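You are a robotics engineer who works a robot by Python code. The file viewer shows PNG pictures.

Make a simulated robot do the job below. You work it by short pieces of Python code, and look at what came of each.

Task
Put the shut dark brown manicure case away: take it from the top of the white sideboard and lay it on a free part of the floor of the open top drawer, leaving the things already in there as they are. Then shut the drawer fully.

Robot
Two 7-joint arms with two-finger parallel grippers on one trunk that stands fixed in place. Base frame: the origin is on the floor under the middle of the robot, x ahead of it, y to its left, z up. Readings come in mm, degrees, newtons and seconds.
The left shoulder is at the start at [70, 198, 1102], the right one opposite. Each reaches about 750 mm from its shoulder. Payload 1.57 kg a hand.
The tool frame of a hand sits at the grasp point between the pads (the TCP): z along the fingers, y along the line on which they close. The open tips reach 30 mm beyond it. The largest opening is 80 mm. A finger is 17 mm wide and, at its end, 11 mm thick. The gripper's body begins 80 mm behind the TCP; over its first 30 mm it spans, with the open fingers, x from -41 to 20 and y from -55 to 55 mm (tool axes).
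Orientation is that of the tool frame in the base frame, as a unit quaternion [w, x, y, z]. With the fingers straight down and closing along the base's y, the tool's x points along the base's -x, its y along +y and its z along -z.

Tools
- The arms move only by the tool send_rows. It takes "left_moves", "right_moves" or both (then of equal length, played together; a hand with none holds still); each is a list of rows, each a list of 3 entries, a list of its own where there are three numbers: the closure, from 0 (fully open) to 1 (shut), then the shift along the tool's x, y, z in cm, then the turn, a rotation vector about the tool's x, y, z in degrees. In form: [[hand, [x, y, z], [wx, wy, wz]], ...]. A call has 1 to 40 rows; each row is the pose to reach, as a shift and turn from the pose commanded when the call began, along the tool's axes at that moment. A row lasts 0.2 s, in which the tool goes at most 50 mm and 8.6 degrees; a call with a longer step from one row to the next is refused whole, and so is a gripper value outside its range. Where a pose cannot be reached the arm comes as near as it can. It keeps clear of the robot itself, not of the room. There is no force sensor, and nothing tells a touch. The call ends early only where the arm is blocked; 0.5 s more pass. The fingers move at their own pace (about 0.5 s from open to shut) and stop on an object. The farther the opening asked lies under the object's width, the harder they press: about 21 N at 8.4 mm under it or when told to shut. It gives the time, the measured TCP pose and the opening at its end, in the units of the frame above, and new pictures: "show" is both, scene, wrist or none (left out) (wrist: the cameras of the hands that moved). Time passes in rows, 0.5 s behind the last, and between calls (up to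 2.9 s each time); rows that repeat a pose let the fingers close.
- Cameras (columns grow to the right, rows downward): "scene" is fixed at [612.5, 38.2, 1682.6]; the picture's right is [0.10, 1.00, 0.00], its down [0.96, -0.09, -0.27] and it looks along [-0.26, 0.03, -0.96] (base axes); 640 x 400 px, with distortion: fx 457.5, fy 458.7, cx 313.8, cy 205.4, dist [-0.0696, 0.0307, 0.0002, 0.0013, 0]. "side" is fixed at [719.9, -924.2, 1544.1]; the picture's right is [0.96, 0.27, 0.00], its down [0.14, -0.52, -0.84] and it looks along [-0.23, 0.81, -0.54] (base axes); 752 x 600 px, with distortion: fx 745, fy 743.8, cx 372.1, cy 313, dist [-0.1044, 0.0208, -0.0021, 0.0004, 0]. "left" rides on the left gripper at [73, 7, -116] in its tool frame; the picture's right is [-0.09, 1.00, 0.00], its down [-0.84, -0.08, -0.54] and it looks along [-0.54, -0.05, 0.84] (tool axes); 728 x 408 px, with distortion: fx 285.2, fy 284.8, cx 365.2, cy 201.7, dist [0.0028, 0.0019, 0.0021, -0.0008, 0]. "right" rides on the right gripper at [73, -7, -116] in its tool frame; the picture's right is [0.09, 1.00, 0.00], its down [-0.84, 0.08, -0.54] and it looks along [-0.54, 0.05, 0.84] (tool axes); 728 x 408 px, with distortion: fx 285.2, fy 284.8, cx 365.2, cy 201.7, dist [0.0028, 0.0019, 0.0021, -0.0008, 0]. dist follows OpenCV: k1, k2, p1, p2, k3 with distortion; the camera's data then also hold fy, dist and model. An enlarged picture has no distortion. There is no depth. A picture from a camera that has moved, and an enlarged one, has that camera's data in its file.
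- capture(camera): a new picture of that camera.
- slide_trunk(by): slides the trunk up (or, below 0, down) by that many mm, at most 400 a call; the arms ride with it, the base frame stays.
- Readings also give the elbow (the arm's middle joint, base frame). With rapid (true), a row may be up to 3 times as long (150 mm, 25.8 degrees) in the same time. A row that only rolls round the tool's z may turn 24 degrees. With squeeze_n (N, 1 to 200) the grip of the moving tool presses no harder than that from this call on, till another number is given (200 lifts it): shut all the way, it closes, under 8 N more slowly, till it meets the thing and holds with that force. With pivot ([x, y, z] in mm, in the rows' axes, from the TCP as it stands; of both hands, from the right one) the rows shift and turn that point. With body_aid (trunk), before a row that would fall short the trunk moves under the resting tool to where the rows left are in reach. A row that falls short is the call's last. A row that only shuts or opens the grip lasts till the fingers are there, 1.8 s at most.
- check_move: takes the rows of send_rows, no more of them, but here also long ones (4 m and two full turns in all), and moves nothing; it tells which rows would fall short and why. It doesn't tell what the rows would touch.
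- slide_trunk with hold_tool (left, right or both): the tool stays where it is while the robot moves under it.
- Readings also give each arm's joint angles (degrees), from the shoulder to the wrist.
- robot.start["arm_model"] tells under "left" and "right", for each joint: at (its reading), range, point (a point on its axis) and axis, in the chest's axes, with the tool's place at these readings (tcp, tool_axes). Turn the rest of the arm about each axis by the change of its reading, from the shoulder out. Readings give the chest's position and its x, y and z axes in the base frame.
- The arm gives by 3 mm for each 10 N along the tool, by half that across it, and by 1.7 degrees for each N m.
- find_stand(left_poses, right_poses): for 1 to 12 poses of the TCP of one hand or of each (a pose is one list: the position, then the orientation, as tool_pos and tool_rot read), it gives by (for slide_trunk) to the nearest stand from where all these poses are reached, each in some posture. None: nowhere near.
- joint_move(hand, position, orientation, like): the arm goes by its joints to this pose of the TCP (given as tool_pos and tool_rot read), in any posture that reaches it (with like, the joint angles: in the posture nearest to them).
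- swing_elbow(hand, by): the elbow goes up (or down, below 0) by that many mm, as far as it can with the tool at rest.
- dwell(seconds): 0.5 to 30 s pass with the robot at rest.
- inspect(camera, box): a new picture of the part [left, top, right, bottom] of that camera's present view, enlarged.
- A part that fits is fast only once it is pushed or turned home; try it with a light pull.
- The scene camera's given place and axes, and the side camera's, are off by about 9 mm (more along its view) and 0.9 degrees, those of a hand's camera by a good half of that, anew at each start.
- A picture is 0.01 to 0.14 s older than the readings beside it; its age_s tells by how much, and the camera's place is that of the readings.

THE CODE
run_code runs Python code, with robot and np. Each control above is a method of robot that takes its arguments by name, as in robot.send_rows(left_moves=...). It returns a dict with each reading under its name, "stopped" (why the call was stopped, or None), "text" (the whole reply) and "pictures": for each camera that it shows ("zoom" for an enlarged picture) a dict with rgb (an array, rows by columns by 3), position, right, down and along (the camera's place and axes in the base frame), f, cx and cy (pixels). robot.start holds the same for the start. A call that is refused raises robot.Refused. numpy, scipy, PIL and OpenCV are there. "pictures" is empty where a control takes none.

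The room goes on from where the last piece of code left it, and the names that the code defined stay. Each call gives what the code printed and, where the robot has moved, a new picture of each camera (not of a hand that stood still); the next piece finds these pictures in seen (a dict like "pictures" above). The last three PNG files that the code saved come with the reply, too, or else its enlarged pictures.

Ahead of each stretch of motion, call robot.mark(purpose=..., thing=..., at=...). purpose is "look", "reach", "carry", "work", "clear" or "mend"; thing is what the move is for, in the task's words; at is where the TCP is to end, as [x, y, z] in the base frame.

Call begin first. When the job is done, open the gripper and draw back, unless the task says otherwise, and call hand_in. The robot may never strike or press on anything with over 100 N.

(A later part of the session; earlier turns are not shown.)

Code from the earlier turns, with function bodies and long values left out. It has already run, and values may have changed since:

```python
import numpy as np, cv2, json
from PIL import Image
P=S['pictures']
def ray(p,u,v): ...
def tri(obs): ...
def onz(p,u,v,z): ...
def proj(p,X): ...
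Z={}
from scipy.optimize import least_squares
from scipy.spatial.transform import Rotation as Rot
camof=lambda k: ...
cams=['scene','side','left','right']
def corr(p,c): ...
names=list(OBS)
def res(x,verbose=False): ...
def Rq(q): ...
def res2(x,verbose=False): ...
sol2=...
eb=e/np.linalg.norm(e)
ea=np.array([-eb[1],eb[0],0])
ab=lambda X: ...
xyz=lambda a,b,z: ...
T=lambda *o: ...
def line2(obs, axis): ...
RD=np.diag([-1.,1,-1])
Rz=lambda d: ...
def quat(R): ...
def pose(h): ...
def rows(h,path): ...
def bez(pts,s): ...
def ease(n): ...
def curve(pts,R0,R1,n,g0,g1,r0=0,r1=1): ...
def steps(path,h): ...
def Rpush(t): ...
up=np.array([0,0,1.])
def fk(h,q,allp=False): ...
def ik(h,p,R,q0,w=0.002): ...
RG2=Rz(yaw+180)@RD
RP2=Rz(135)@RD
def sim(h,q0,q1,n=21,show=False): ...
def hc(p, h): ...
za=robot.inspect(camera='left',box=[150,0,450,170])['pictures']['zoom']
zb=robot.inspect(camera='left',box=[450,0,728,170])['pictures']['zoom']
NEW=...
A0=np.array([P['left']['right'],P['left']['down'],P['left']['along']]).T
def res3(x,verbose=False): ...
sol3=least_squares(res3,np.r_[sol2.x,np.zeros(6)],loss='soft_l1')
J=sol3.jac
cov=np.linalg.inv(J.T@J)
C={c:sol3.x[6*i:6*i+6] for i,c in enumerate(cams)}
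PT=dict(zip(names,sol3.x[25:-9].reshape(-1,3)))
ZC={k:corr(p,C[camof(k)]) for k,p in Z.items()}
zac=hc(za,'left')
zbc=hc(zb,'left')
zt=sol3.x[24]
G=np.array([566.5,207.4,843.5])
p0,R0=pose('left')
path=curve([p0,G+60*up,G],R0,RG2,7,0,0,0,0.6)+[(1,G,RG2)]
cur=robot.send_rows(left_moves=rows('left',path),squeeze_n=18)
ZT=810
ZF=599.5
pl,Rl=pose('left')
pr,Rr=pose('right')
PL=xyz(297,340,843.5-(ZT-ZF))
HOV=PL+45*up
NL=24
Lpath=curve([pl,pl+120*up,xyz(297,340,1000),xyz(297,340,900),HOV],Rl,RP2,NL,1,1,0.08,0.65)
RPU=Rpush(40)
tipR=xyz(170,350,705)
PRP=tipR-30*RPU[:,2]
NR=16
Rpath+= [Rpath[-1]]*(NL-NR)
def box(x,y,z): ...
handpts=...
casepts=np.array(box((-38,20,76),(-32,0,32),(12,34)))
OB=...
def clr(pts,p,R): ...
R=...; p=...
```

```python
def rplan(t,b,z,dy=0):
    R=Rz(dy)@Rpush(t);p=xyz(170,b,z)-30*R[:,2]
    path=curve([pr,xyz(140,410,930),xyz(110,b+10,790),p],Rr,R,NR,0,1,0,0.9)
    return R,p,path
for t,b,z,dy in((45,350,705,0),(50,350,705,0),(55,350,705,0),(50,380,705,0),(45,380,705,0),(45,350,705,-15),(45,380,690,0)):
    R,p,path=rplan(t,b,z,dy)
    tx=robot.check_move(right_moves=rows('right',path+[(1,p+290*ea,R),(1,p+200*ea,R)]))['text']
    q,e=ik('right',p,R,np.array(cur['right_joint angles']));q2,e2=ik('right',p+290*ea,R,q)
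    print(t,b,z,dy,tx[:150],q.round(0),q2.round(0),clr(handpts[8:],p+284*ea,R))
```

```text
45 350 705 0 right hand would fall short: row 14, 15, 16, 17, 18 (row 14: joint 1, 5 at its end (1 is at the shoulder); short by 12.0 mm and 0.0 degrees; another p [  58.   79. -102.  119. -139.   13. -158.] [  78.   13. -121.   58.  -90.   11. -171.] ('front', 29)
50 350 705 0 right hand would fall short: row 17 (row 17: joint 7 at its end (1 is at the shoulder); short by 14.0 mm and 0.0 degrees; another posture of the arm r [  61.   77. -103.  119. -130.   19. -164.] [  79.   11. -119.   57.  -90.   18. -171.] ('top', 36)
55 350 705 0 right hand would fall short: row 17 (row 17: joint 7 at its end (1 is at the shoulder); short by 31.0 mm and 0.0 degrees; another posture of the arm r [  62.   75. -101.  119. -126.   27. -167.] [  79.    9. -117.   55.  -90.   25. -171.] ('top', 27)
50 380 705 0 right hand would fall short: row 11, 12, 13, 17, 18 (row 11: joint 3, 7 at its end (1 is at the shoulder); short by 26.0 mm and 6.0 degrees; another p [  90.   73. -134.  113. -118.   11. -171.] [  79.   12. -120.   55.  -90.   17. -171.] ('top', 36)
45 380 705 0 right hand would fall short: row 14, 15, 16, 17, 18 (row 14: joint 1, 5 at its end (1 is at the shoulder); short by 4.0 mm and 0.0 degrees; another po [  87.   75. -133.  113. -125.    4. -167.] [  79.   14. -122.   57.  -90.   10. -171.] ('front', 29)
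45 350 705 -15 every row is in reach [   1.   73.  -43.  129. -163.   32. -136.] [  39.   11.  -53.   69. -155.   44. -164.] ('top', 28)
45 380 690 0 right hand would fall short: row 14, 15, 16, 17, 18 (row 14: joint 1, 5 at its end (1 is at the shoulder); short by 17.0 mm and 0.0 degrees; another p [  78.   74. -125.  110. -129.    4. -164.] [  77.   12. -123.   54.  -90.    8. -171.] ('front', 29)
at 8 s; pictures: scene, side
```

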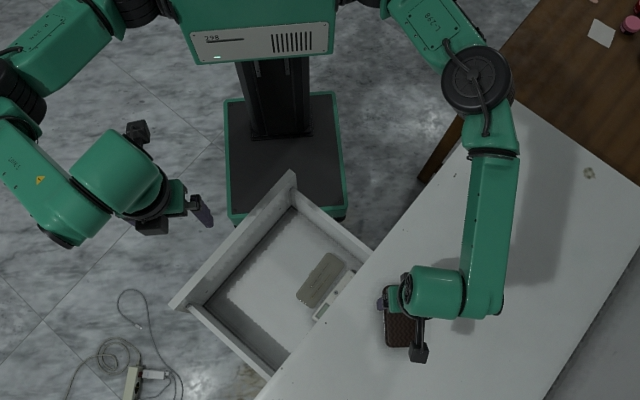

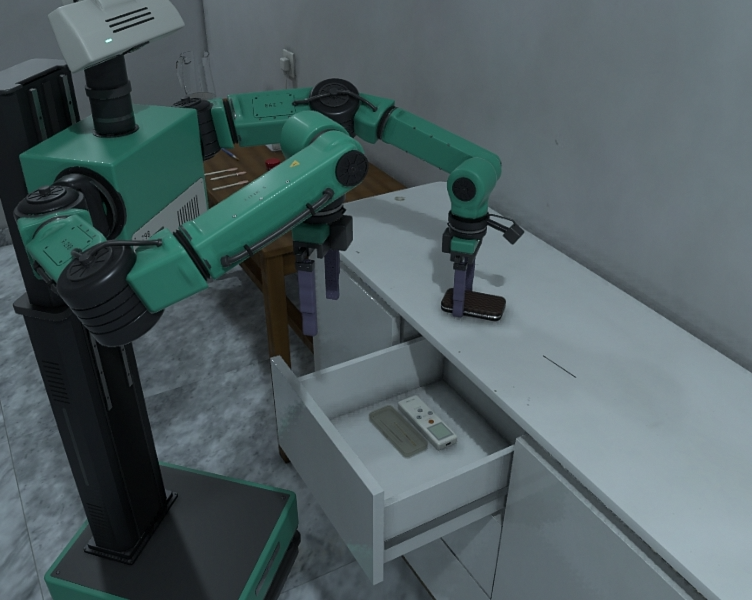

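```python
def rplan(t,b,z,dy=0,roll=0):
    R=Rz(dy)@Rpush(t)@Rz(roll);p=xyz(170,b,z)-30*R[:,2]
    path=curve([pr,xyz(140,410,930),xyz(110,b+10,790),p],Rr,R,NR,0,1,0,0.9)
    return R,p,path
closedpts=np.array(box((-41,20),(-46,46),(-80,-120))+box((-41,20),(0,0),(-80,-120))+box((55,105),(-25,25),(-105,-150))+box((-45,0,45),(-45,0,45),(-125,-150,-200,-260)))
for t,b,z,dy,roll in((42,350,700,-20,0),(45,350,700,-20,0),(45,360,695,-25,0)):
    R,p,path=rplan(t,b,z,dy,roll)
    Rp=path+[path[-1]]*(NL-NR+3)+[(1,p+s*ea,R) for s in(60,120,180,240,295,200)]
    Lp=Lpath+[(1,PL,RP2)]+[(1,PL+250*up,RP2)]+[(1,xyz(330,130,960),RP2)]*7
    tx=robot.check_move(left_moves=rows('left',Lp),right_moves=rows('right',Rp))['text']
    q,e=ik('right',p,R,np.array(cur['right_joint angles']));q2,e2=ik('right',p+290*ea,R,q)
    W=p+284*ea+closedpts@R.T;dd=np.hypot(np.maximum(450-W@ea,0),np.maximum(W[:,2]-810,0)).min()
    print(t,b,z,dy,tx[:250],q.round(0),q2.round(0),'gap to top at end',dd.round(),[clr(handpts,pp,RR)[1] for g,pp,RR in path[7:]],steps(path,'right'))
```

```text
42 350 700 -20 right hand would fall short: row 30, 31, 32 (row 30: joint 5, 7 at its end (1 is at the shoulder); short by 55.0 mm and 0.0 degrees; another posture of the arm reaches the last pose; with body_aid the robot looks for a place from which the rows are i [ -30.   55.  -13.  128. -163.   32. -154.] [  42.   12.  -62.   70. -163.   43. -146.] gap to top at end 31.0 [87, 63, 42, 28, 25, 21, 16, 12, 11] [31.6  5.8]
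45 350 700 -20 every row is in reach [ -22.   61.  -21.  129. -163.   37. -147.] [  38.    9.  -52.   69. -163.   47. -155.] gap to top at end 26.0 [87, 64, 42, 28, 25, 21, 16, 12, 10] [31.5  5.6]
45 360 695 -25 right hand would fall short: row 29, 30, 31, 32, 33 (row 29: joint 5, 7 at its end (1 is at the shoulder); short by 55.0 mm and 0.0 degrees; another posture of the arm reaches the last pose; with body_aid the robot looks for a place from which the ro [ -30.   49.  -11.  128. -163.   39. -157.] [  45.   10.  -64.   66. -163.   47. -140.] gap to top at end 21.0 [84, 60, 38, 24, 21, 17, 12, 8, 6] [31.8  5.3]
at 8 s; pictures: scene, side
```

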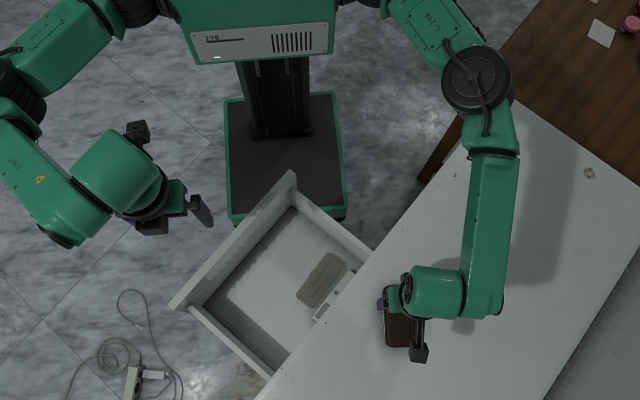

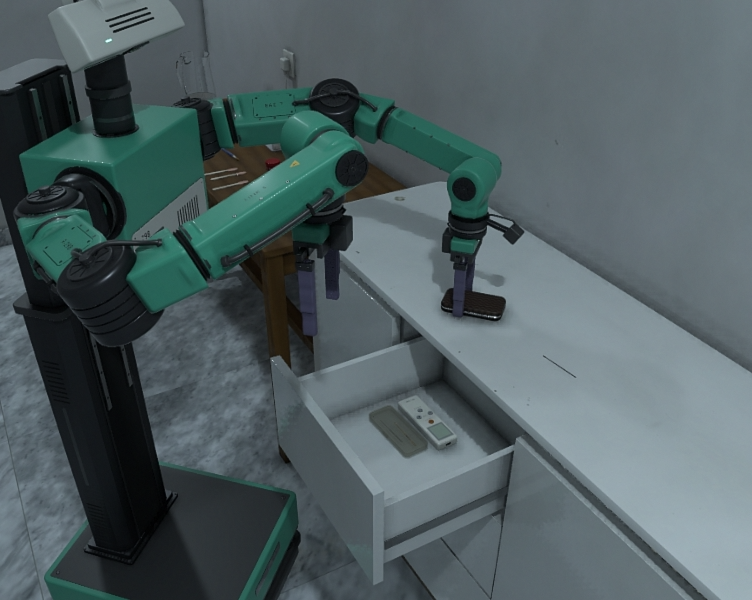

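```python
for t,b,z,dy,roll in((45,350,700,0,90),(45,350,700,0,-90),(45,350,700,-10,90),(45,350,700,-10,45),(45,350,700,-10,-45),(40,350,700,0,90)):
    R,p,path=rplan(t,b,z,dy,roll)
    Rp=path+[path[-1]]*(NL-NR+3)+[(1,p+s*ea,R) for s in(60,120,180,240,295,200)]
    Lp=Lpath+[(1,PL,RP2)]+[(1,PL+250*up,RP2)]+[(1,xyz(330,130,960),RP2)]*7
    tx=robot.check_move(left_moves=rows('left',Lp),right_moves=rows('right',Rp))['text']
    q=np.array(cur['right_joint angles'])
    for g,pp,RR in path: q,e=ik('right',pp,RR,q)
    q2=q
    for s in range(30,300,30): q2,e2=ik('right',p+s*ea,R,q2)
    W=p+284*ea+closedpts@R.T;dd=np.hypot(np.maximum(450-W@ea,0),np.maximum(W[:,2]-810,0)).min()
    print(t,b,z,dy,roll,tx[:130],q.round(0),q2.round(0),'gap',dd.round(),steps(path,'right'),np.degrees(Rot.from_matrix(Rr.T@R).magnitude()).round())
```

```text
45 350 700 0 90 every row is in reach [  42.   78.  -87.  117. -133.   12.  -77.] [  56.   22.  -83.   65. -116.   27.  -90.] gap 41.0 [31.3  6.8] 63.0
45 350 700 0 -90 right hand would fall short: row 7, 8, 9, 10, 11, 12, 13, 14, 15, 16, 17, 18, 19, 20, 21, 22, 23, 24, 25, 26, 27, 28, 29, 30 (row  [ 105.   36. -146.  128. -163.   43. -171.] [  96.   -1. -144.   71. -156.    8. -165.] gap 41.0 [31.3 15. ] 139.0
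45 350 700 -10 90 every row is in reach [  31.   77.  -75.  127. -163.   26.  -42.] [  53.   21.  -77.   71. -141.   35.  -65.] gap 37.0 [31.4  7.6] 70.0
45 350 700 -10 45 every row is in reach [  31.   77.  -75.  127. -163.   26.  -87.] [  53.   21.  -76.   71. -141.   35. -110.] gap 31.0 [31.4  5. ] 46.0
45 350 700 -10 -45 right hand would fall short: row 15, 16, 17, 18, 19, 20, 21, 26 (row 15: joint 5, 7 at its end (1 is at the shoulder); short by 6. [  56.   76. -100.  127. -163.   26. -171.] [  77.   16. -112.   70. -134.   25. -171.] gap 32.0 [31.4  9.8] 90.0
40 350 700 0 90 every row is in reach [  48.   78. -106.  112.  -88.   -8. -126.] [  72.   21. -125.   73.  -22.  -11. -155.] gap 51.0 [31.5  7.2] 66.0
at 8 s; pictures: scene, side
```

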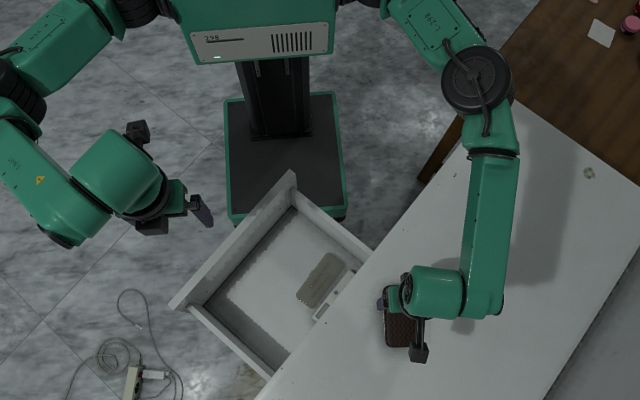

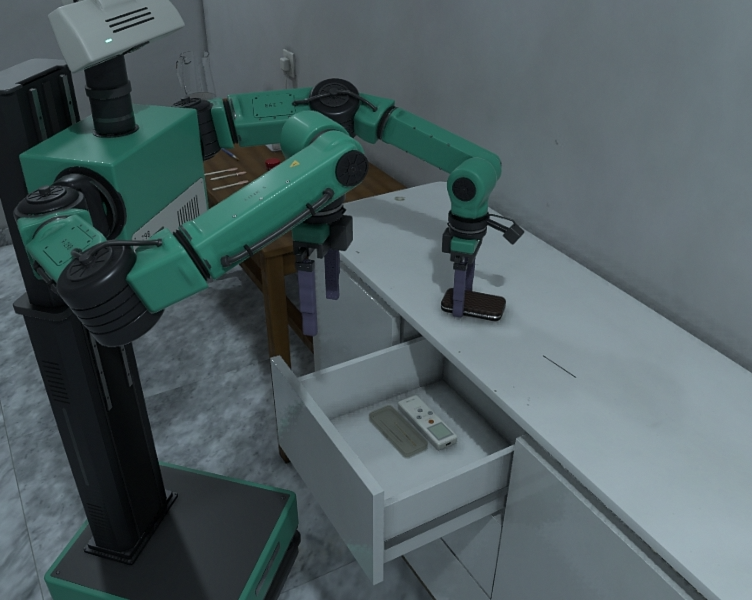

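```python
RPU=Rpush(48)@Rz(90);PRP=xyz(168,350,700)-30*RPU[:,2]
Rpath=curve([pr,xyz(135,410,930),xyz(100,360,790),PRP],Rr,RPU,NR,0,1,0,0.9)
Rpath=[(min(1,g*1.5),p,R) for g,p,R in Rpath];Rpath+=[Rpath[-1]]*(NL-NR)
def hp(g):
    w=40*(1-g)+16
    return np.array(box((-9,9),(-w,w),(30,-70))+box((-41,20),(-max(w,46),max(w,46)),(-80,-120))+box((55,105),(-25,25),(-105,-150))+box((-50,50),(-50,50),(-125,-260)))
cl=[clr(hp(g),p,R)[1] for g,p,R in Rpath];print(cl)
Rp=Rpath+[Rpath[-1]]*3+[(1,PRP+s*ea,RPU) for s in(60,120,180,240,295,200)]
Lp=Lpath+[(1,PL,RP2)]+[(1,PL+250*up,RP2)]+[(1,xyz(330,130,960),RP2)]*7
tx=robot.check_move(left_moves=rows('left',Lp),right_moves=rows('right',Rp))['text'];print(tx)
if tx.startswith('every') and min(cl)>18:
    robot.mark(purpose='carry',thing='dark brown manicure case',at=[float(v) for v in PL.round(0)])
    cur=robot.send_rows(left_moves=rows('left',Lpath),right_moves=rows('right',Rpath))
    print(cur['text'])
```

```text
[225, 218, 207, 191, 171, 150, 125, 100, 77, 59, 47, 42, 37, 31, 26, 24, 24, 24, 24, 24, 24, 24, 24, 24]
every row is in reach
t: 13.6
left_tool_pos: [450.7, -30.6, 677.6]
left_tool_rot: [-0.001, 0.924, -0.383, -0.001]
left_grip_width: 60.0
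left_joint angles: [78.8, -0.8, -124.8, 48.8, -74.7, 56.9, 3.5]
left_elbow: [312.6, 171.1, 1040.0]
right_tool_pos: [352.2, -142.9, 722.5]
right_tool_rot: [0.136, 0.357, 0.863, 0.331]
right_grip_width: 0.1
right_joint angles: [46.8, 78.6, -90.2, 118.9, -131.7, 16.6, -76.9]
right_elbow: [123.5, -436.9, 1050.6]
left joints allow a turn about the tool's z of: [170.0, -170.0]
right joints allow a turn about the tool's z of: [330.0, -140.0]
trunk travel left (down, up): [-675.0, 265.0]
chest position: [3.6, -1.0, 1102.0]
chest axes: [[1.0, 0.0, -0.0026], [0.0, 1.0, 0.0011], [0.0026, -0.0011, 1.0]]
at 14 s; pictures: scene, right, left, side
```

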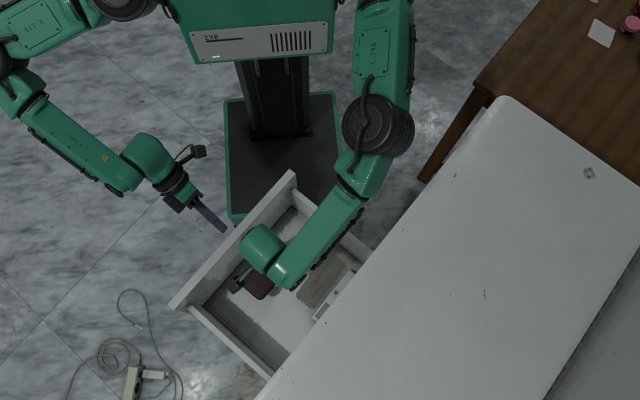

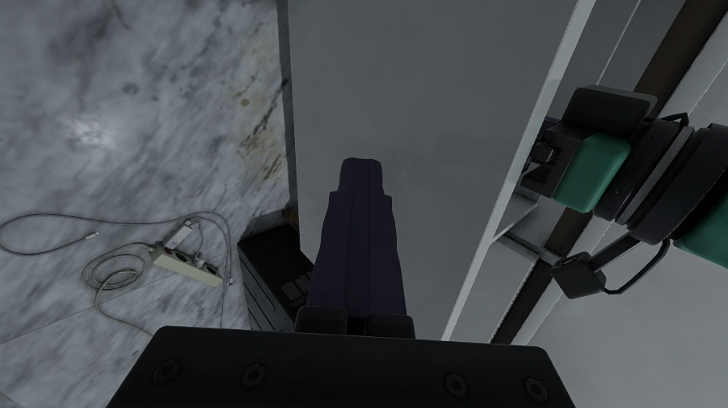

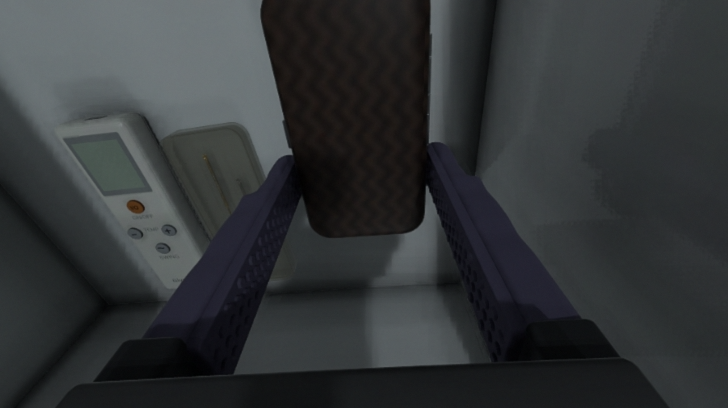

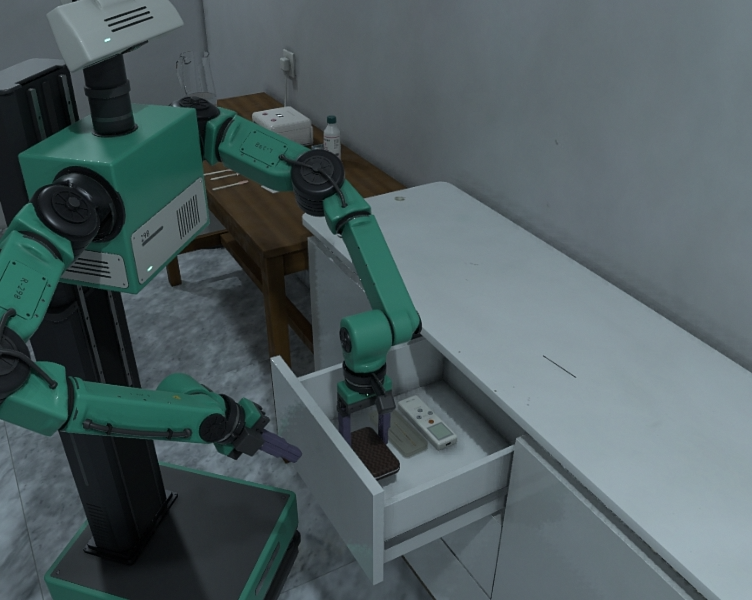

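```python
zc=robot.inspect(camera='left',box=[30,90,330,320])['pictures']['zoom'];zcc=hc(zc,'left')
for n in('plus','orange','swing','gold','silver'):print(n,proj(zcc,PT[n]).round(1))
lc=hc(seen['left'],'left')
print('front wall foot',[ab(onz(lc,u,v,ZF)) for u,v in((497,5),(476,165))],'far wall foot',[ab(onz(lc,u,v,ZF)) for u,v in((108,306),(400,287))])
print('clear box',[ab(onz(lc,u,v,ZF+10)) for u,v in((243,128),(266,175),(165,142))])
im=Image.fromarray(zc['rgb']).point(lambda v:min(255,int((v/255)**0.6*330)));im.save('zc.png')
Image.fromarray(robot.inspect(camera='side',box=[300,290,480,510])['pictures']['zoom']['rgb']).save('zs.png')
```

```text
plus [311.5 249.3]
orange [253.6 208. ]
swing [301.1 280.9]
gold [373.9 120.8]
silver [432.2 161. ]
front wall foot [array([222. , 402.1, 599.5]), array([222.6, 309.8, 599.5])] far wall foot [array([563.2, 191. , 599.5]), array([279.2, 190. , 599.5])]
clear box [array([371.1, 353.6, 609.5]), array([366.2, 320.7, 609.5]), array([422.6, 349.5, 609.5])]
at 14 s; pictures: zc.png, zs.png
```

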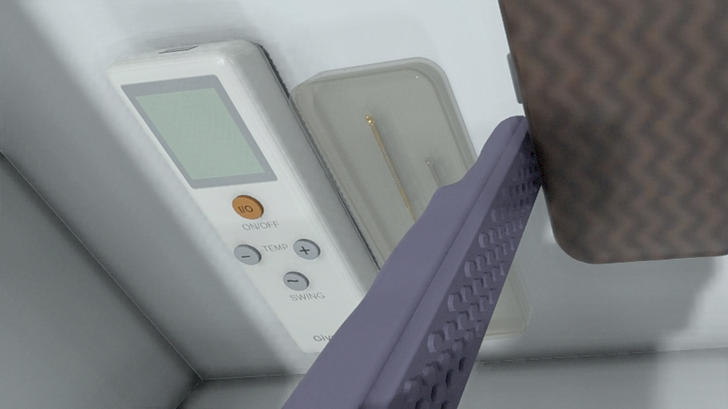

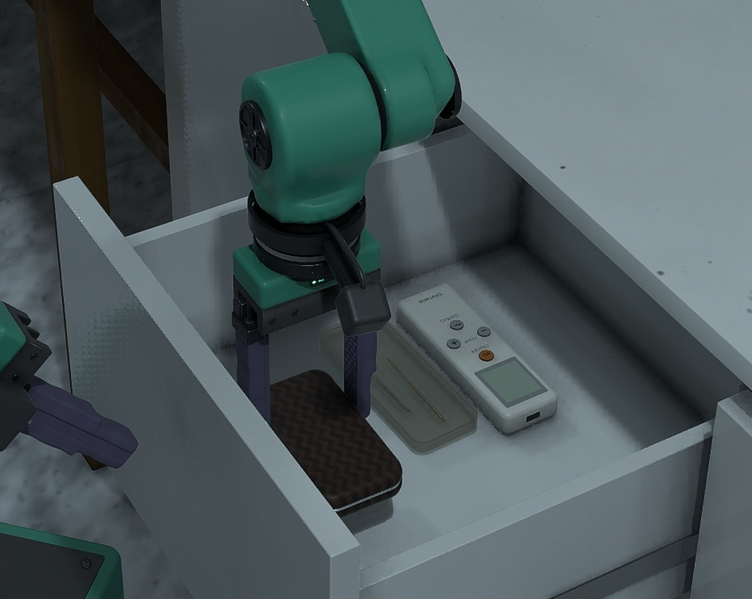

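```python
NEW2=[(zc,'plus',305.5,249.5),(zc,'orange',247,207),(zc,'swing',295.5,281),(zc,'gold',369,119),(zc,'silver',428,161)]
def res4(x,verbose=False):
    d=x[-6:];r=list(res3(x[:-6],False));c=x[12:18];X=x[25:-15].reshape(-1,3)
    r+=list(d[:3]/0.6)+list(d[3:]/0.15)
    for p,n,u,v in NEW2:
        M=np.array([p['right'],p['down'],p['along']]).T@np.linalg.inv(A0)
        o,dd=ray(corr(p,np.r_[M@c[:3],M@c[3:]]+d),u,v);w=X[names.index(n)]-o;w=w-dd*(w@dd);r+=list(w/0.4)
        if verbose: print(n,w.round(1),X[names.index(n)].round(1))
    return np.array(r)
sol4=least_squares(res4,np.r_[sol3.x,np.zeros(6)],loss='soft_l1');res4(sol4.x,True)
C={c:sol4.x[6*i:6*i+6] for i,c in enumerate(cams)};print('ztop',sol4.x[24],sol4.x[-6:].round(2))
PT=dict(zip(names,sol4.x[25:-15].reshape(-1,3)))
ZC={k:corr(p,C[camof(k)]) for k,p in Z.items()};PC={k:corr(p,C[k]) for k,p in P.items()}
ZC['l3']=hc(zc,'left')
print('far wall/floor',line2([('sd_in',0,346),('sd_in',340,223),('r_mid',447,0),('r_mid',540,197),('sc_in',343,0),('sc_in',468,103),('l3',203,379)],0))
print('back far floor corner',T(('sd_in',450,185),('r_mid',582,277),('l3',203,379)))
for n in('far_out','far_in','near_out','near_in'):print(n,ab(PT[n]))
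```

```text
plus [-0.1 -0.1 -0.1] [516.2 107.3 621. ]
orange [-0.1  0.   0. ] [540.4 101.4 620.7]
swing [-0. -0. -0.] [513.6 127.1 620.7]
gold [-0.   0.1  0.1] [522.9  50.5 603. ]
silver [ 0.1 -0.1 -0. ] [497.8  52.5 603.1]
ztop 810.2032341238864 [-0.32  0.01 -0.14 -0.03  0.05  0.09]
far wall/floor (array([192.8, 599.5]), [0.4, 0.2, 0.3, 0.9, 0.8, 0.2, 0.3])
back far floor corner (array([562.1, 191.8, 598.2]), [0.4, 0.7, 0.3])
far_out [205.2 167.6 763.4]
far_in [222.7 167.3 763.5]
near_out [206.  534.2 763.2]
near_in [222.7 534.3 763.1]
at 14 s; pictures: none, as the robot has not moved
```

```python
pl,Rl=pose('left')
PL=xyz(296,340,632.3)
path=curve([pl,PL],Rl,RP2,6,1,1)
robot.mark(purpose='carry',thing='dark brown manicure case',at=[float(v) for v in PL.round(0)])
cur=robot.send_rows(left_moves=rows('left',path))
print(cur['text'])
Image.fromarray(robot.inspect(camera='side',box=[330,400,450,510])['pictures']['zoom']['rgb']).save('zs.png')
```

```text
t: 15.3
left_tool_pos: [450.2, -31.6, 634.1]
left_tool_rot: [-0.001, 0.924, -0.382, 0.002]
left_grip_width: 60.0
left_joint angles: [70.4, -4.9, -125.5, 37.4, -74.8, 53.9, -1.2]
left_elbow: [295.3, 155.7, 1003.9]
right_tool_pos: [351.8, -142.7, 723.0]
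right_tool_rot: [0.136, 0.356, 0.862, 0.333]
right_grip_width: 0.1
right_joint angles: [46.9, 78.6, -90.2, 118.9, -131.6, 16.6, -77.0]
right_elbow: [123.5, -436.9, 1050.6]
left joints allow a turn about the tool's z of: [170.0, -170.0]
trunk travel left (down, up): [-675.0, 265.0]
chest position: [3.3, -0.7, 1102.9]
chest axes: [[1.0, 0.0, -0.0019], [0.0, 1.0, 0.001], [0.0019, -0.001, 1.0]]
at 15 s; pictures: scene, left, side, zs.png
```

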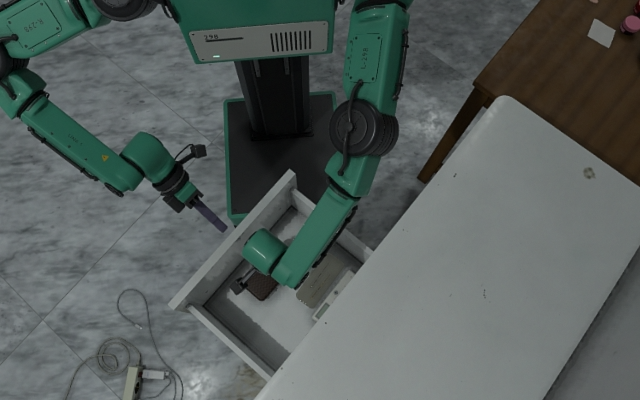

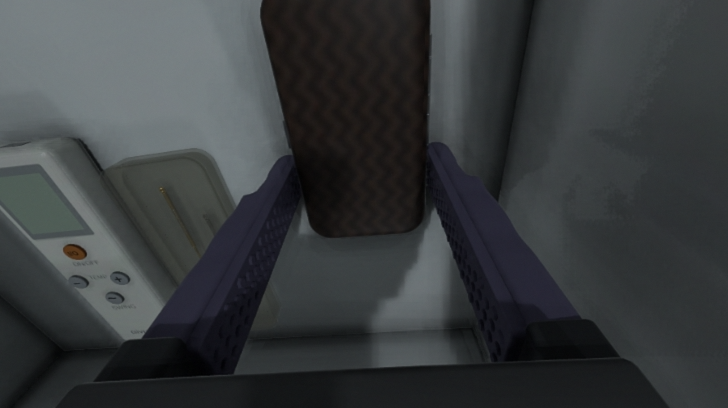

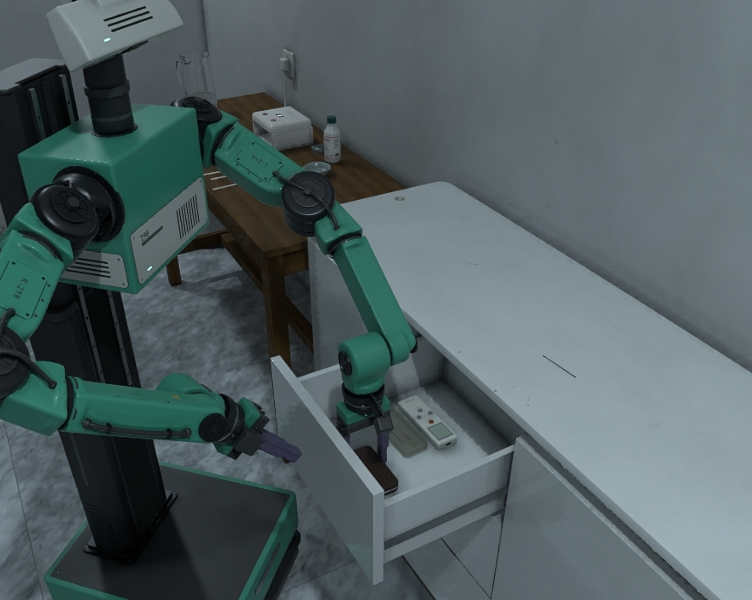

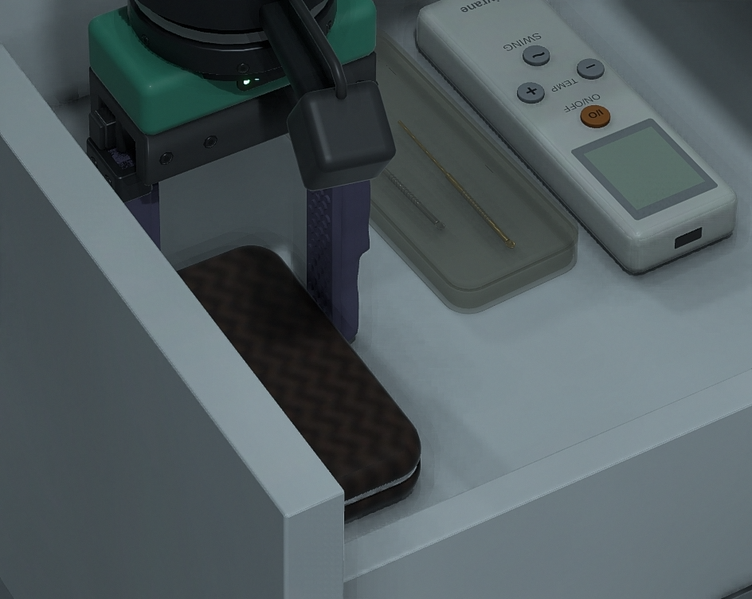

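```python
pl,Rl=pose('left')
REST=xyz(330,150,950);RREST=Rz(150)@RD
path=[(0.06,pl+1.5*up,Rl)]+curve([pl+1.5*up,pl+230*up,pl+330*up,REST],Rl,RREST,16,0.06,0.06,0.5,1)
path=[(g if p[2]<790 else 0,p,R) for g,p,R in path]
print([clr(handpts,p,R) for g,p,R in path],steps(path,'left'))
tx=robot.check_move(left_moves=rows('left',path))['text'];print(tx)
if tx.startswith('every') and min(clr(handpts,p,R)[1] for g,p,R in path)>=13:
    robot.mark(purpose='clear',thing='dark brown manicure case',at=[float(v) for v in REST.round(0)])
    cur=robot.send_rows(left_moves=rows('left',path))
    print(cur['text'])
    Image.fromarray(robot.inspect(camera='scene',box=[160,160,400,390])['pictures']['zoom']['rgb']).save('zs.png')
```

```text
[('front', 15), ('front', 15), ('front', 16), ('front', 16), ('front', 21), ('front', 21), ('front', 21), ('front', 30), ('front', 68), ('front', 107), ('top', 126), ('top', 134), ('top', 135), ('top', 134), ('top', 131), ('top', 130), ('top', 129)] [43.5  2.9]
every row is in reach
t: 19.2
left_tool_pos: [340.1, 129.1, 948.8]
left_tool_rot: [0.004, 0.966, -0.259, 0.0]
left_grip_width: 80.0
left_joint angles: [121.7, 55.2, -114.0, 118.1, -73.1, 84.0, 28.2]
left_elbow: [215.5, 391.6, 1178.2]
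right_tool_pos: [351.7, -141.3, 722.6]
right_tool_rot: [0.136, 0.356, 0.863, 0.332]
right_grip_width: 0.1
right_joint angles: [46.9, 78.6, -90.3, 118.8, -131.4, 16.6, -77.2]
right_elbow: [123.5, -436.9, 1050.6]
left joints allow a turn about the tool's z of: [200.0, -150.0]
trunk travel left (down, up): [-675.0, 265.0]
chest position: [2.0, -1.5, 1102.4]
chest axes: [[1.0, 0.0, -0.002], [0.0, 1.0, 0.0004], [0.002, -0.0004, 1.0]]
at 19 s; pictures: scene, left, side, zs.png
```

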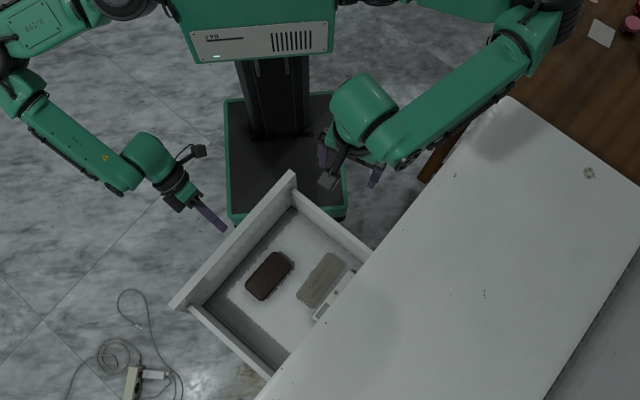

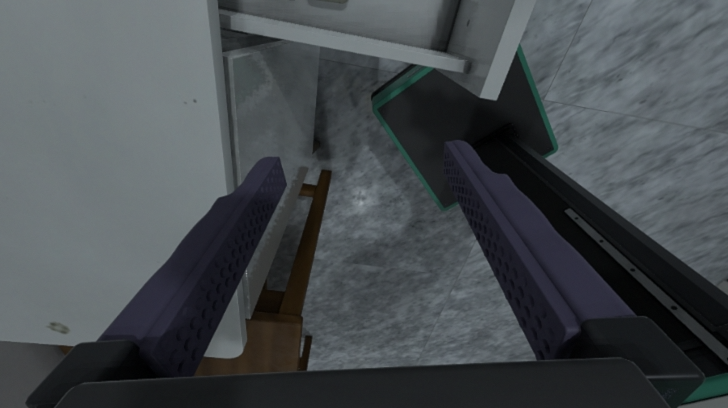

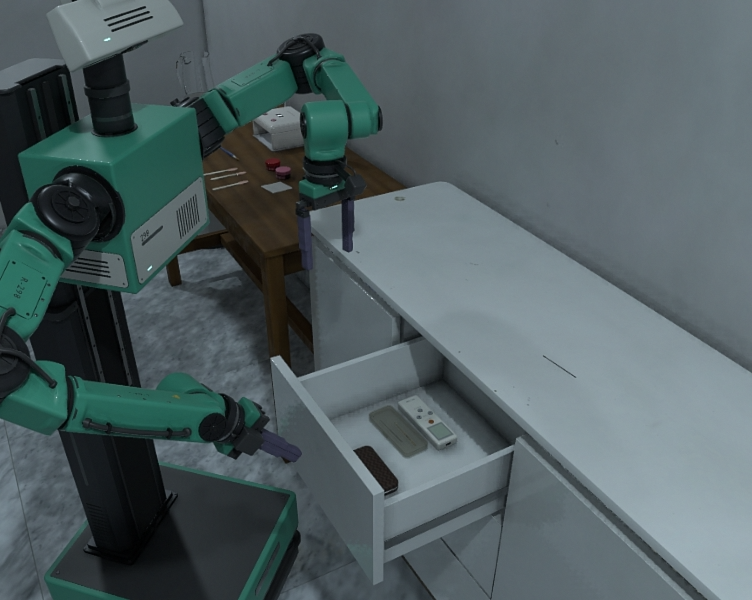

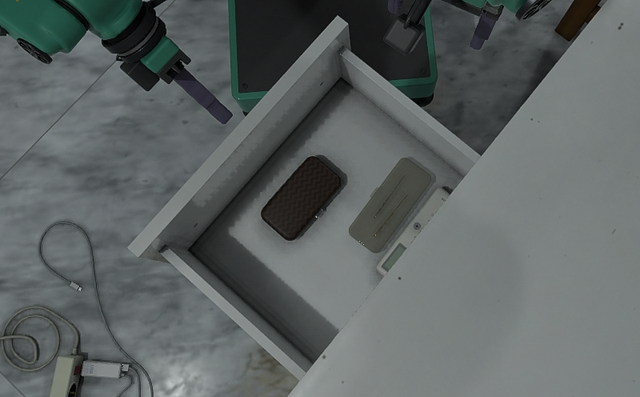

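```python
za=robot.inspect(camera='left',box=[190,0,350,90])['pictures']['zoom'];ZC['l4']=hc(za,'left')
zb=robot.inspect(camera='side',box=[380,300,460,370])['pictures']['zoom'];ZC['sd_dl']=corr(zb,C['side'])
zd=robot.inspect(camera='side',box=[480,410,570,490])['pictures']['zoom'];ZC['sd_drr']=corr(zd,C['side'])
for n,z in(('a',za),('b',zb),('d',zd)):Image.fromarray(z['rgb']).point(lambda v:min(255,int((v/255)**0.7*330))).save(f'z{n}.png')
```

```text
at 19 s; pictures: za.png, zb.png, zd.png
```

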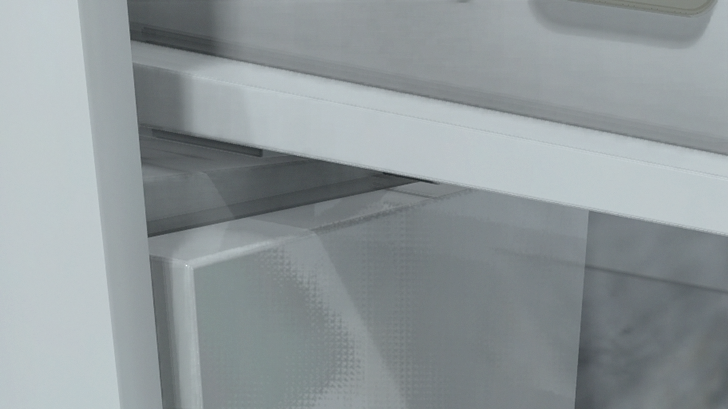

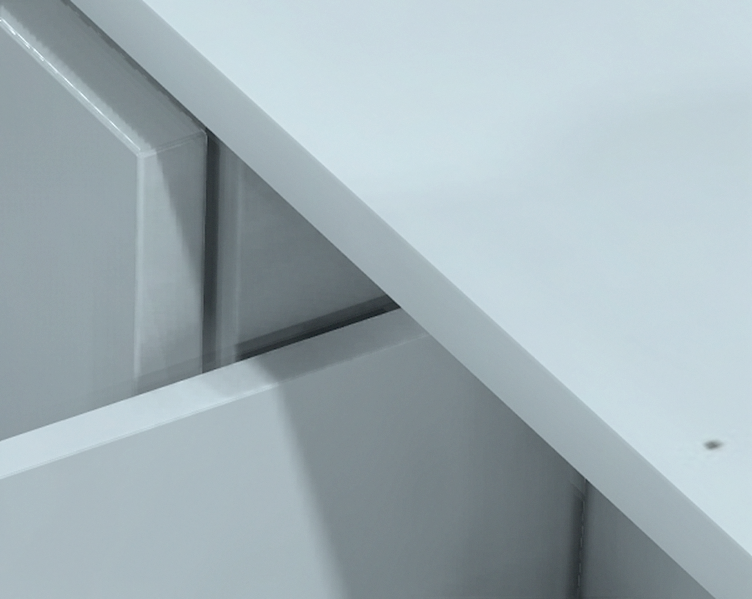

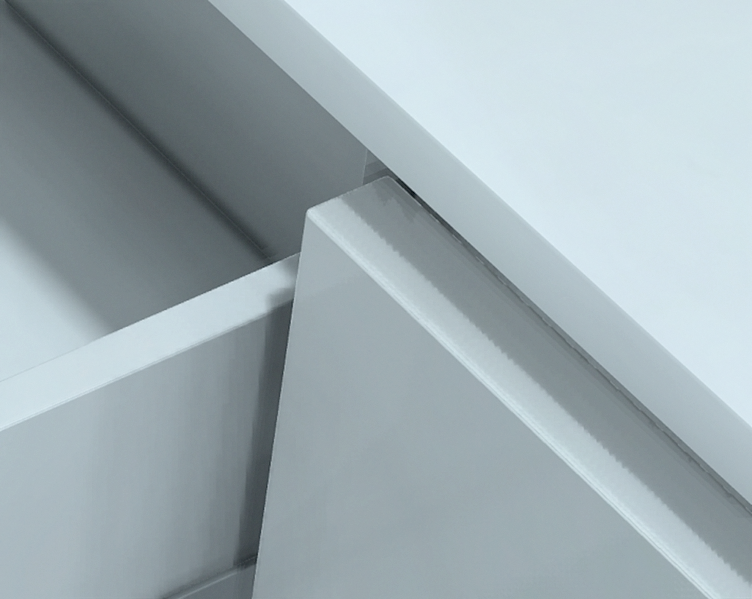

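```python
print('left door corner',T(('l4',192,266),('sd_dl',141,155),('l_mid',499,151),('r_dr',586,172)))
for z in(763,770,775,780): print(z,ab(onz(ZC['sd_drr'],306,212,z)),ab(onz(ZC['sd_drr'],392,175,z)),ab(onz(ZC['sd_dl'],141,155,z)),ab(onz(ZC['sd_dl'],206,130,z)))
print('right door top edge',line2([('sd_drr',306,212),('sd_drr',715,598),('r_dr',258,368),('r_dr',190,408)],1))
print('top edge',ab(onz(ZC['l4'],80,20,810.2)),ab(onz(ZC['sc_dr'],284,396,810.2)))
pr,Rr=pose('right');print(ab(pr),ab(pr+Rr@np.array([0,11,30])),ab(pr+Rr@np.array([0,-11,30])),ab(pr+Rr@np.array([0,0,30])))
Image.fromarray(robot.inspect(camera='side',box=[235,410,335,490])['pictures']['zoom']['rgb']).point(lambda v:min(255,int((v/255)**0.7*330))).save('zs.png')
```

```text
left door corner (array([456.4, 163.5, 765.4]), [1.5, 1.3, 1.9, 1.0])
763 [452.1 539.7 763. ] [475.  539.6 763. ] [456.6 161.  763. ] [474.3 159.4 763. ]
770 [446.7 545.4 770. ] [469.3 545.2 770. ] [451.1 170.1 770. ] [468.7 168.5 770. ]
775 [442.9 549.3 775. ] [465.3 549.2 775. ] [447.2 176.5 775. ] [464.7 174.9 775. ]
780 [439.  553.3 780. ] [461.3 553.2 780. ] [443.4 183.  780. ] [460.8 181.4 780. ]
right door top edge (array([317.6, 937.8]), [0.3, 0.3, 0.5, 0.5])
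top edge [451.6 203.5 810.2] [451.2 550.6 810.2]
[148.6 348.7 722.6] [176.9 348.5 707.7] [160.6 348.6 693. ] [168.7 348.6 700.3]
at 19 s; pictures: zs.png
```

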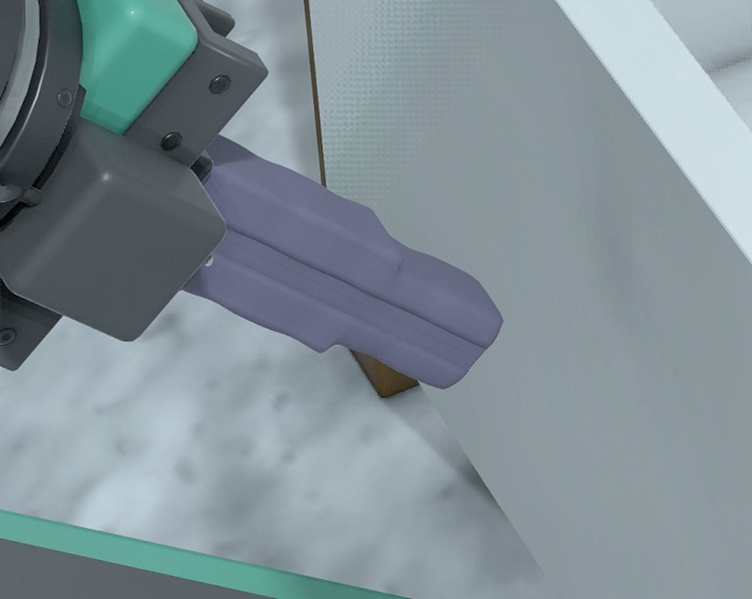

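```python
END=pr+283*ea
path=[(1,pr+283*s*ea,RPU) for s in ease(24)]
tx=robot.check_move(right_moves=rows('right',path))['text'];print(tx,steps(path,'right'))
if tx.startswith('every'):
    robot.mark(purpose='work',thing='top drawer',at=[float(v) for v in END.round(0)])
    cur=robot.send_rows(right_moves=rows('right',path))
    print(cur['text'],cur['stopped']);print('aim',ab(END),'is',ab(pose('right')[0]))
    for n,b in(('b',[380,300,460,370]),('d',[480,410,570,490])):
        Image.fromarray(robot.inspect(camera='side',box=b)['pictures']['zoom']['rgb']).point(lambda v:min(255,int((v/255)**0.7*330))).save(f'z{n}.png')
```

```text
every row is in reach [18.5  0.2]
t: 24.1
left_tool_pos: [338.5, 128.7, 950.1]
left_tool_rot: [0.003, 0.966, -0.26, 0.001]
left_grip_width: 80.0
left_joint angles: [123.4, 54.9, -115.6, 118.2, -72.2, 83.4, 28.0]
left_elbow: [213.2, 387.9, 1184.7]
right_tool_pos: [549.3, 53.5, 723.3]
right_tool_rot: [0.139, 0.359, 0.862, 0.329]
right_grip_width: 0.1
right_joint angles: [61.1, 19.3, -87.8, 61.7, -112.8, 29.1, -88.2]
right_elbow: [285.0, -255.9, 983.1]
right joints allow a turn about the tool's z of: [300.0, -90.0]
trunk travel left (down, up): [-675.0, 265.0]
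chest position: [0.6, -0.1, 1099.9]
chest axes: [[1.0, -0.0004, -0.0005], [0.0004, 1.0, 0.001], [0.0005, -0.001, 1.0]] None
aim [431.6 348.7 722.6] is [426.1 350.7 723.3]
at 24 s; pictures: scene, right, side, zb.png, zd.png
```

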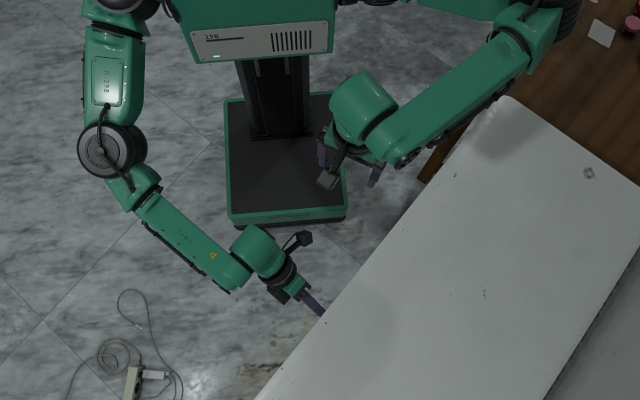

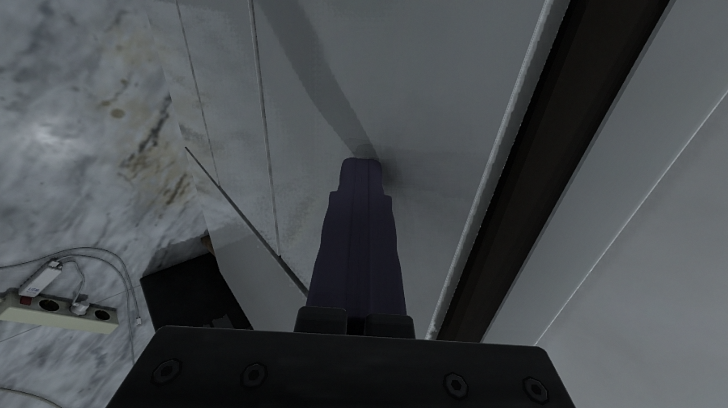

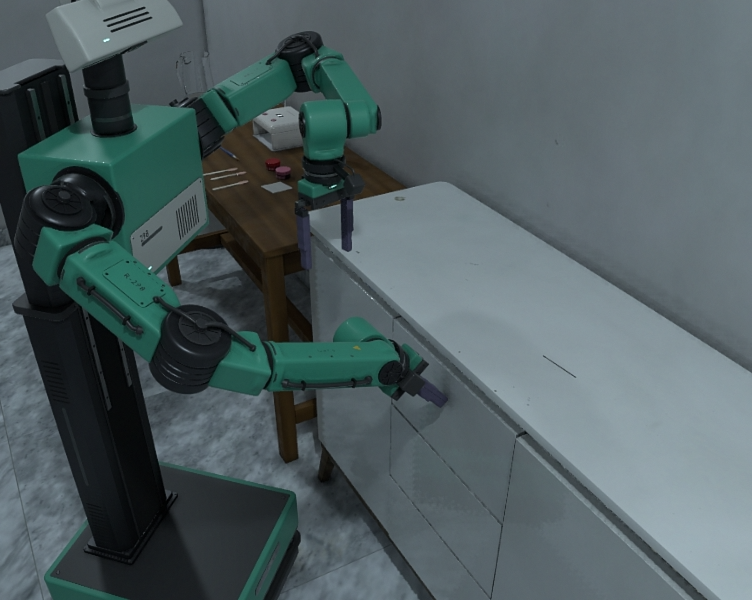

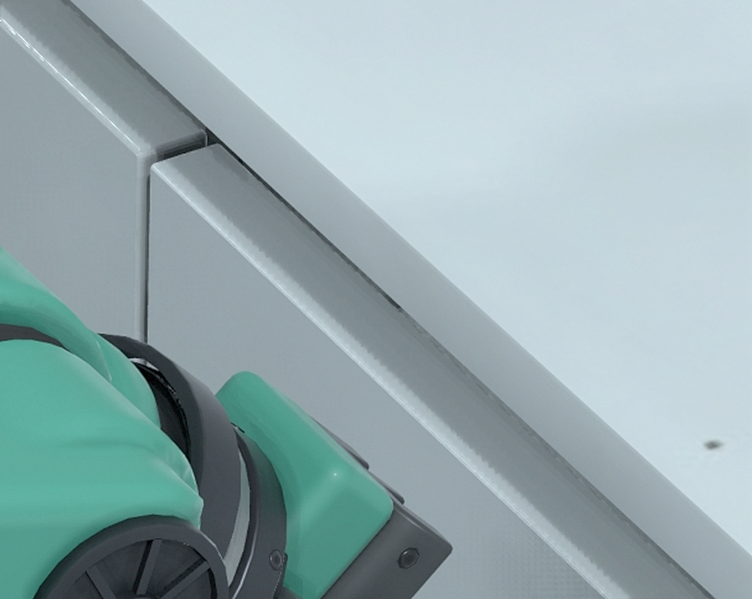

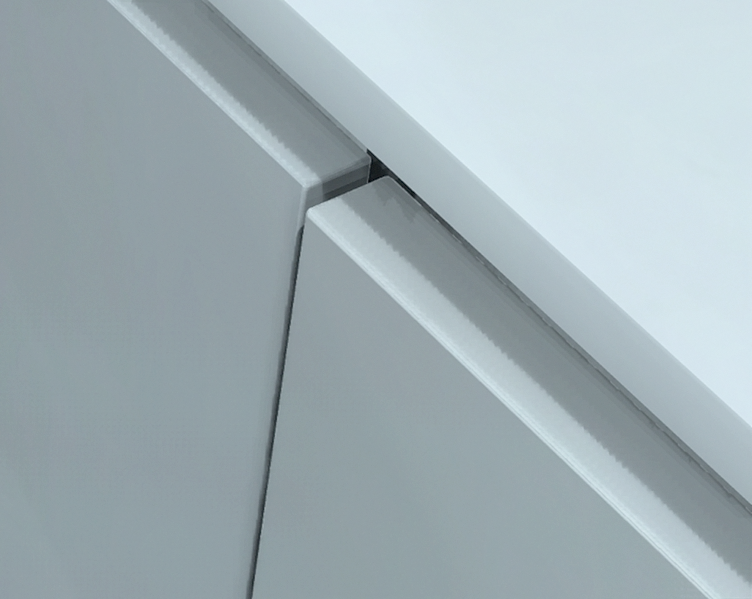

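```python
p1,R1=pose('right')
BACK=p1-130*ea+40*up
path=[(1-min(1,max(0,(s-0.25)/0.6)),p1+(BACK-p1)*s-(1-s)*5*ea*min(1,s*8),R1) for s in ease(9)]
tx=robot.check_move(right_moves=rows('right',path))['text'];print(tx,steps(path,'right'))
if tx.startswith('every'):
    robot.mark(purpose='clear',thing='top drawer',at=[float(v) for v in BACK.round(0)])
    cur=robot.send_rows(right_moves=rows('right',path))
    print(cur['text'])
    for n,b in(('b',[380,300,460,370]),('d',[480,410,570,490]),('e',[370,380,560,600])):
        Image.fromarray(robot.inspect(camera='side',box=b)['pictures']['zoom']['rgb']).point(lambda v:min(255,int((v/255)**0.7*330))).save(f'z{n}.png')
```

```text
every row is in reach [22.8  0. ]
t: 26.2
left_tool_pos: [341.0, 129.7, 947.9]
left_tool_rot: [0.004, 0.966, -0.259, -0.001]
left_grip_width: 80.0
left_joint angles: [123.4, 54.9, -115.5, 118.1, -72.2, 83.4, 28.0]
left_elbow: [213.2, 387.9, 1184.7]
right_tool_pos: [461.5, -34.9, 763.5]
right_tool_rot: [0.14, 0.359, 0.861, 0.331]
right_grip_width: 80.1
right_joint angles: [61.3, 50.3, -87.7, 103.0, -125.9, 34.0, -71.3]
right_elbow: [228.7, -375.1, 1018.6]
right joints allow a turn about the tool's z of: [310.0, -190.0]
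trunk travel left (down, up): [-675.0, 265.0]
chest position: [1.9, -0.9, 1101.3]
chest axes: [[1.0, 0.0, -0.0023], [0.0, 1.0, 0.0], [0.0023, 0.0, 1.0]]
at 26 s; pictures: scene, right, side, zb.png, zd.png, ze.png
```

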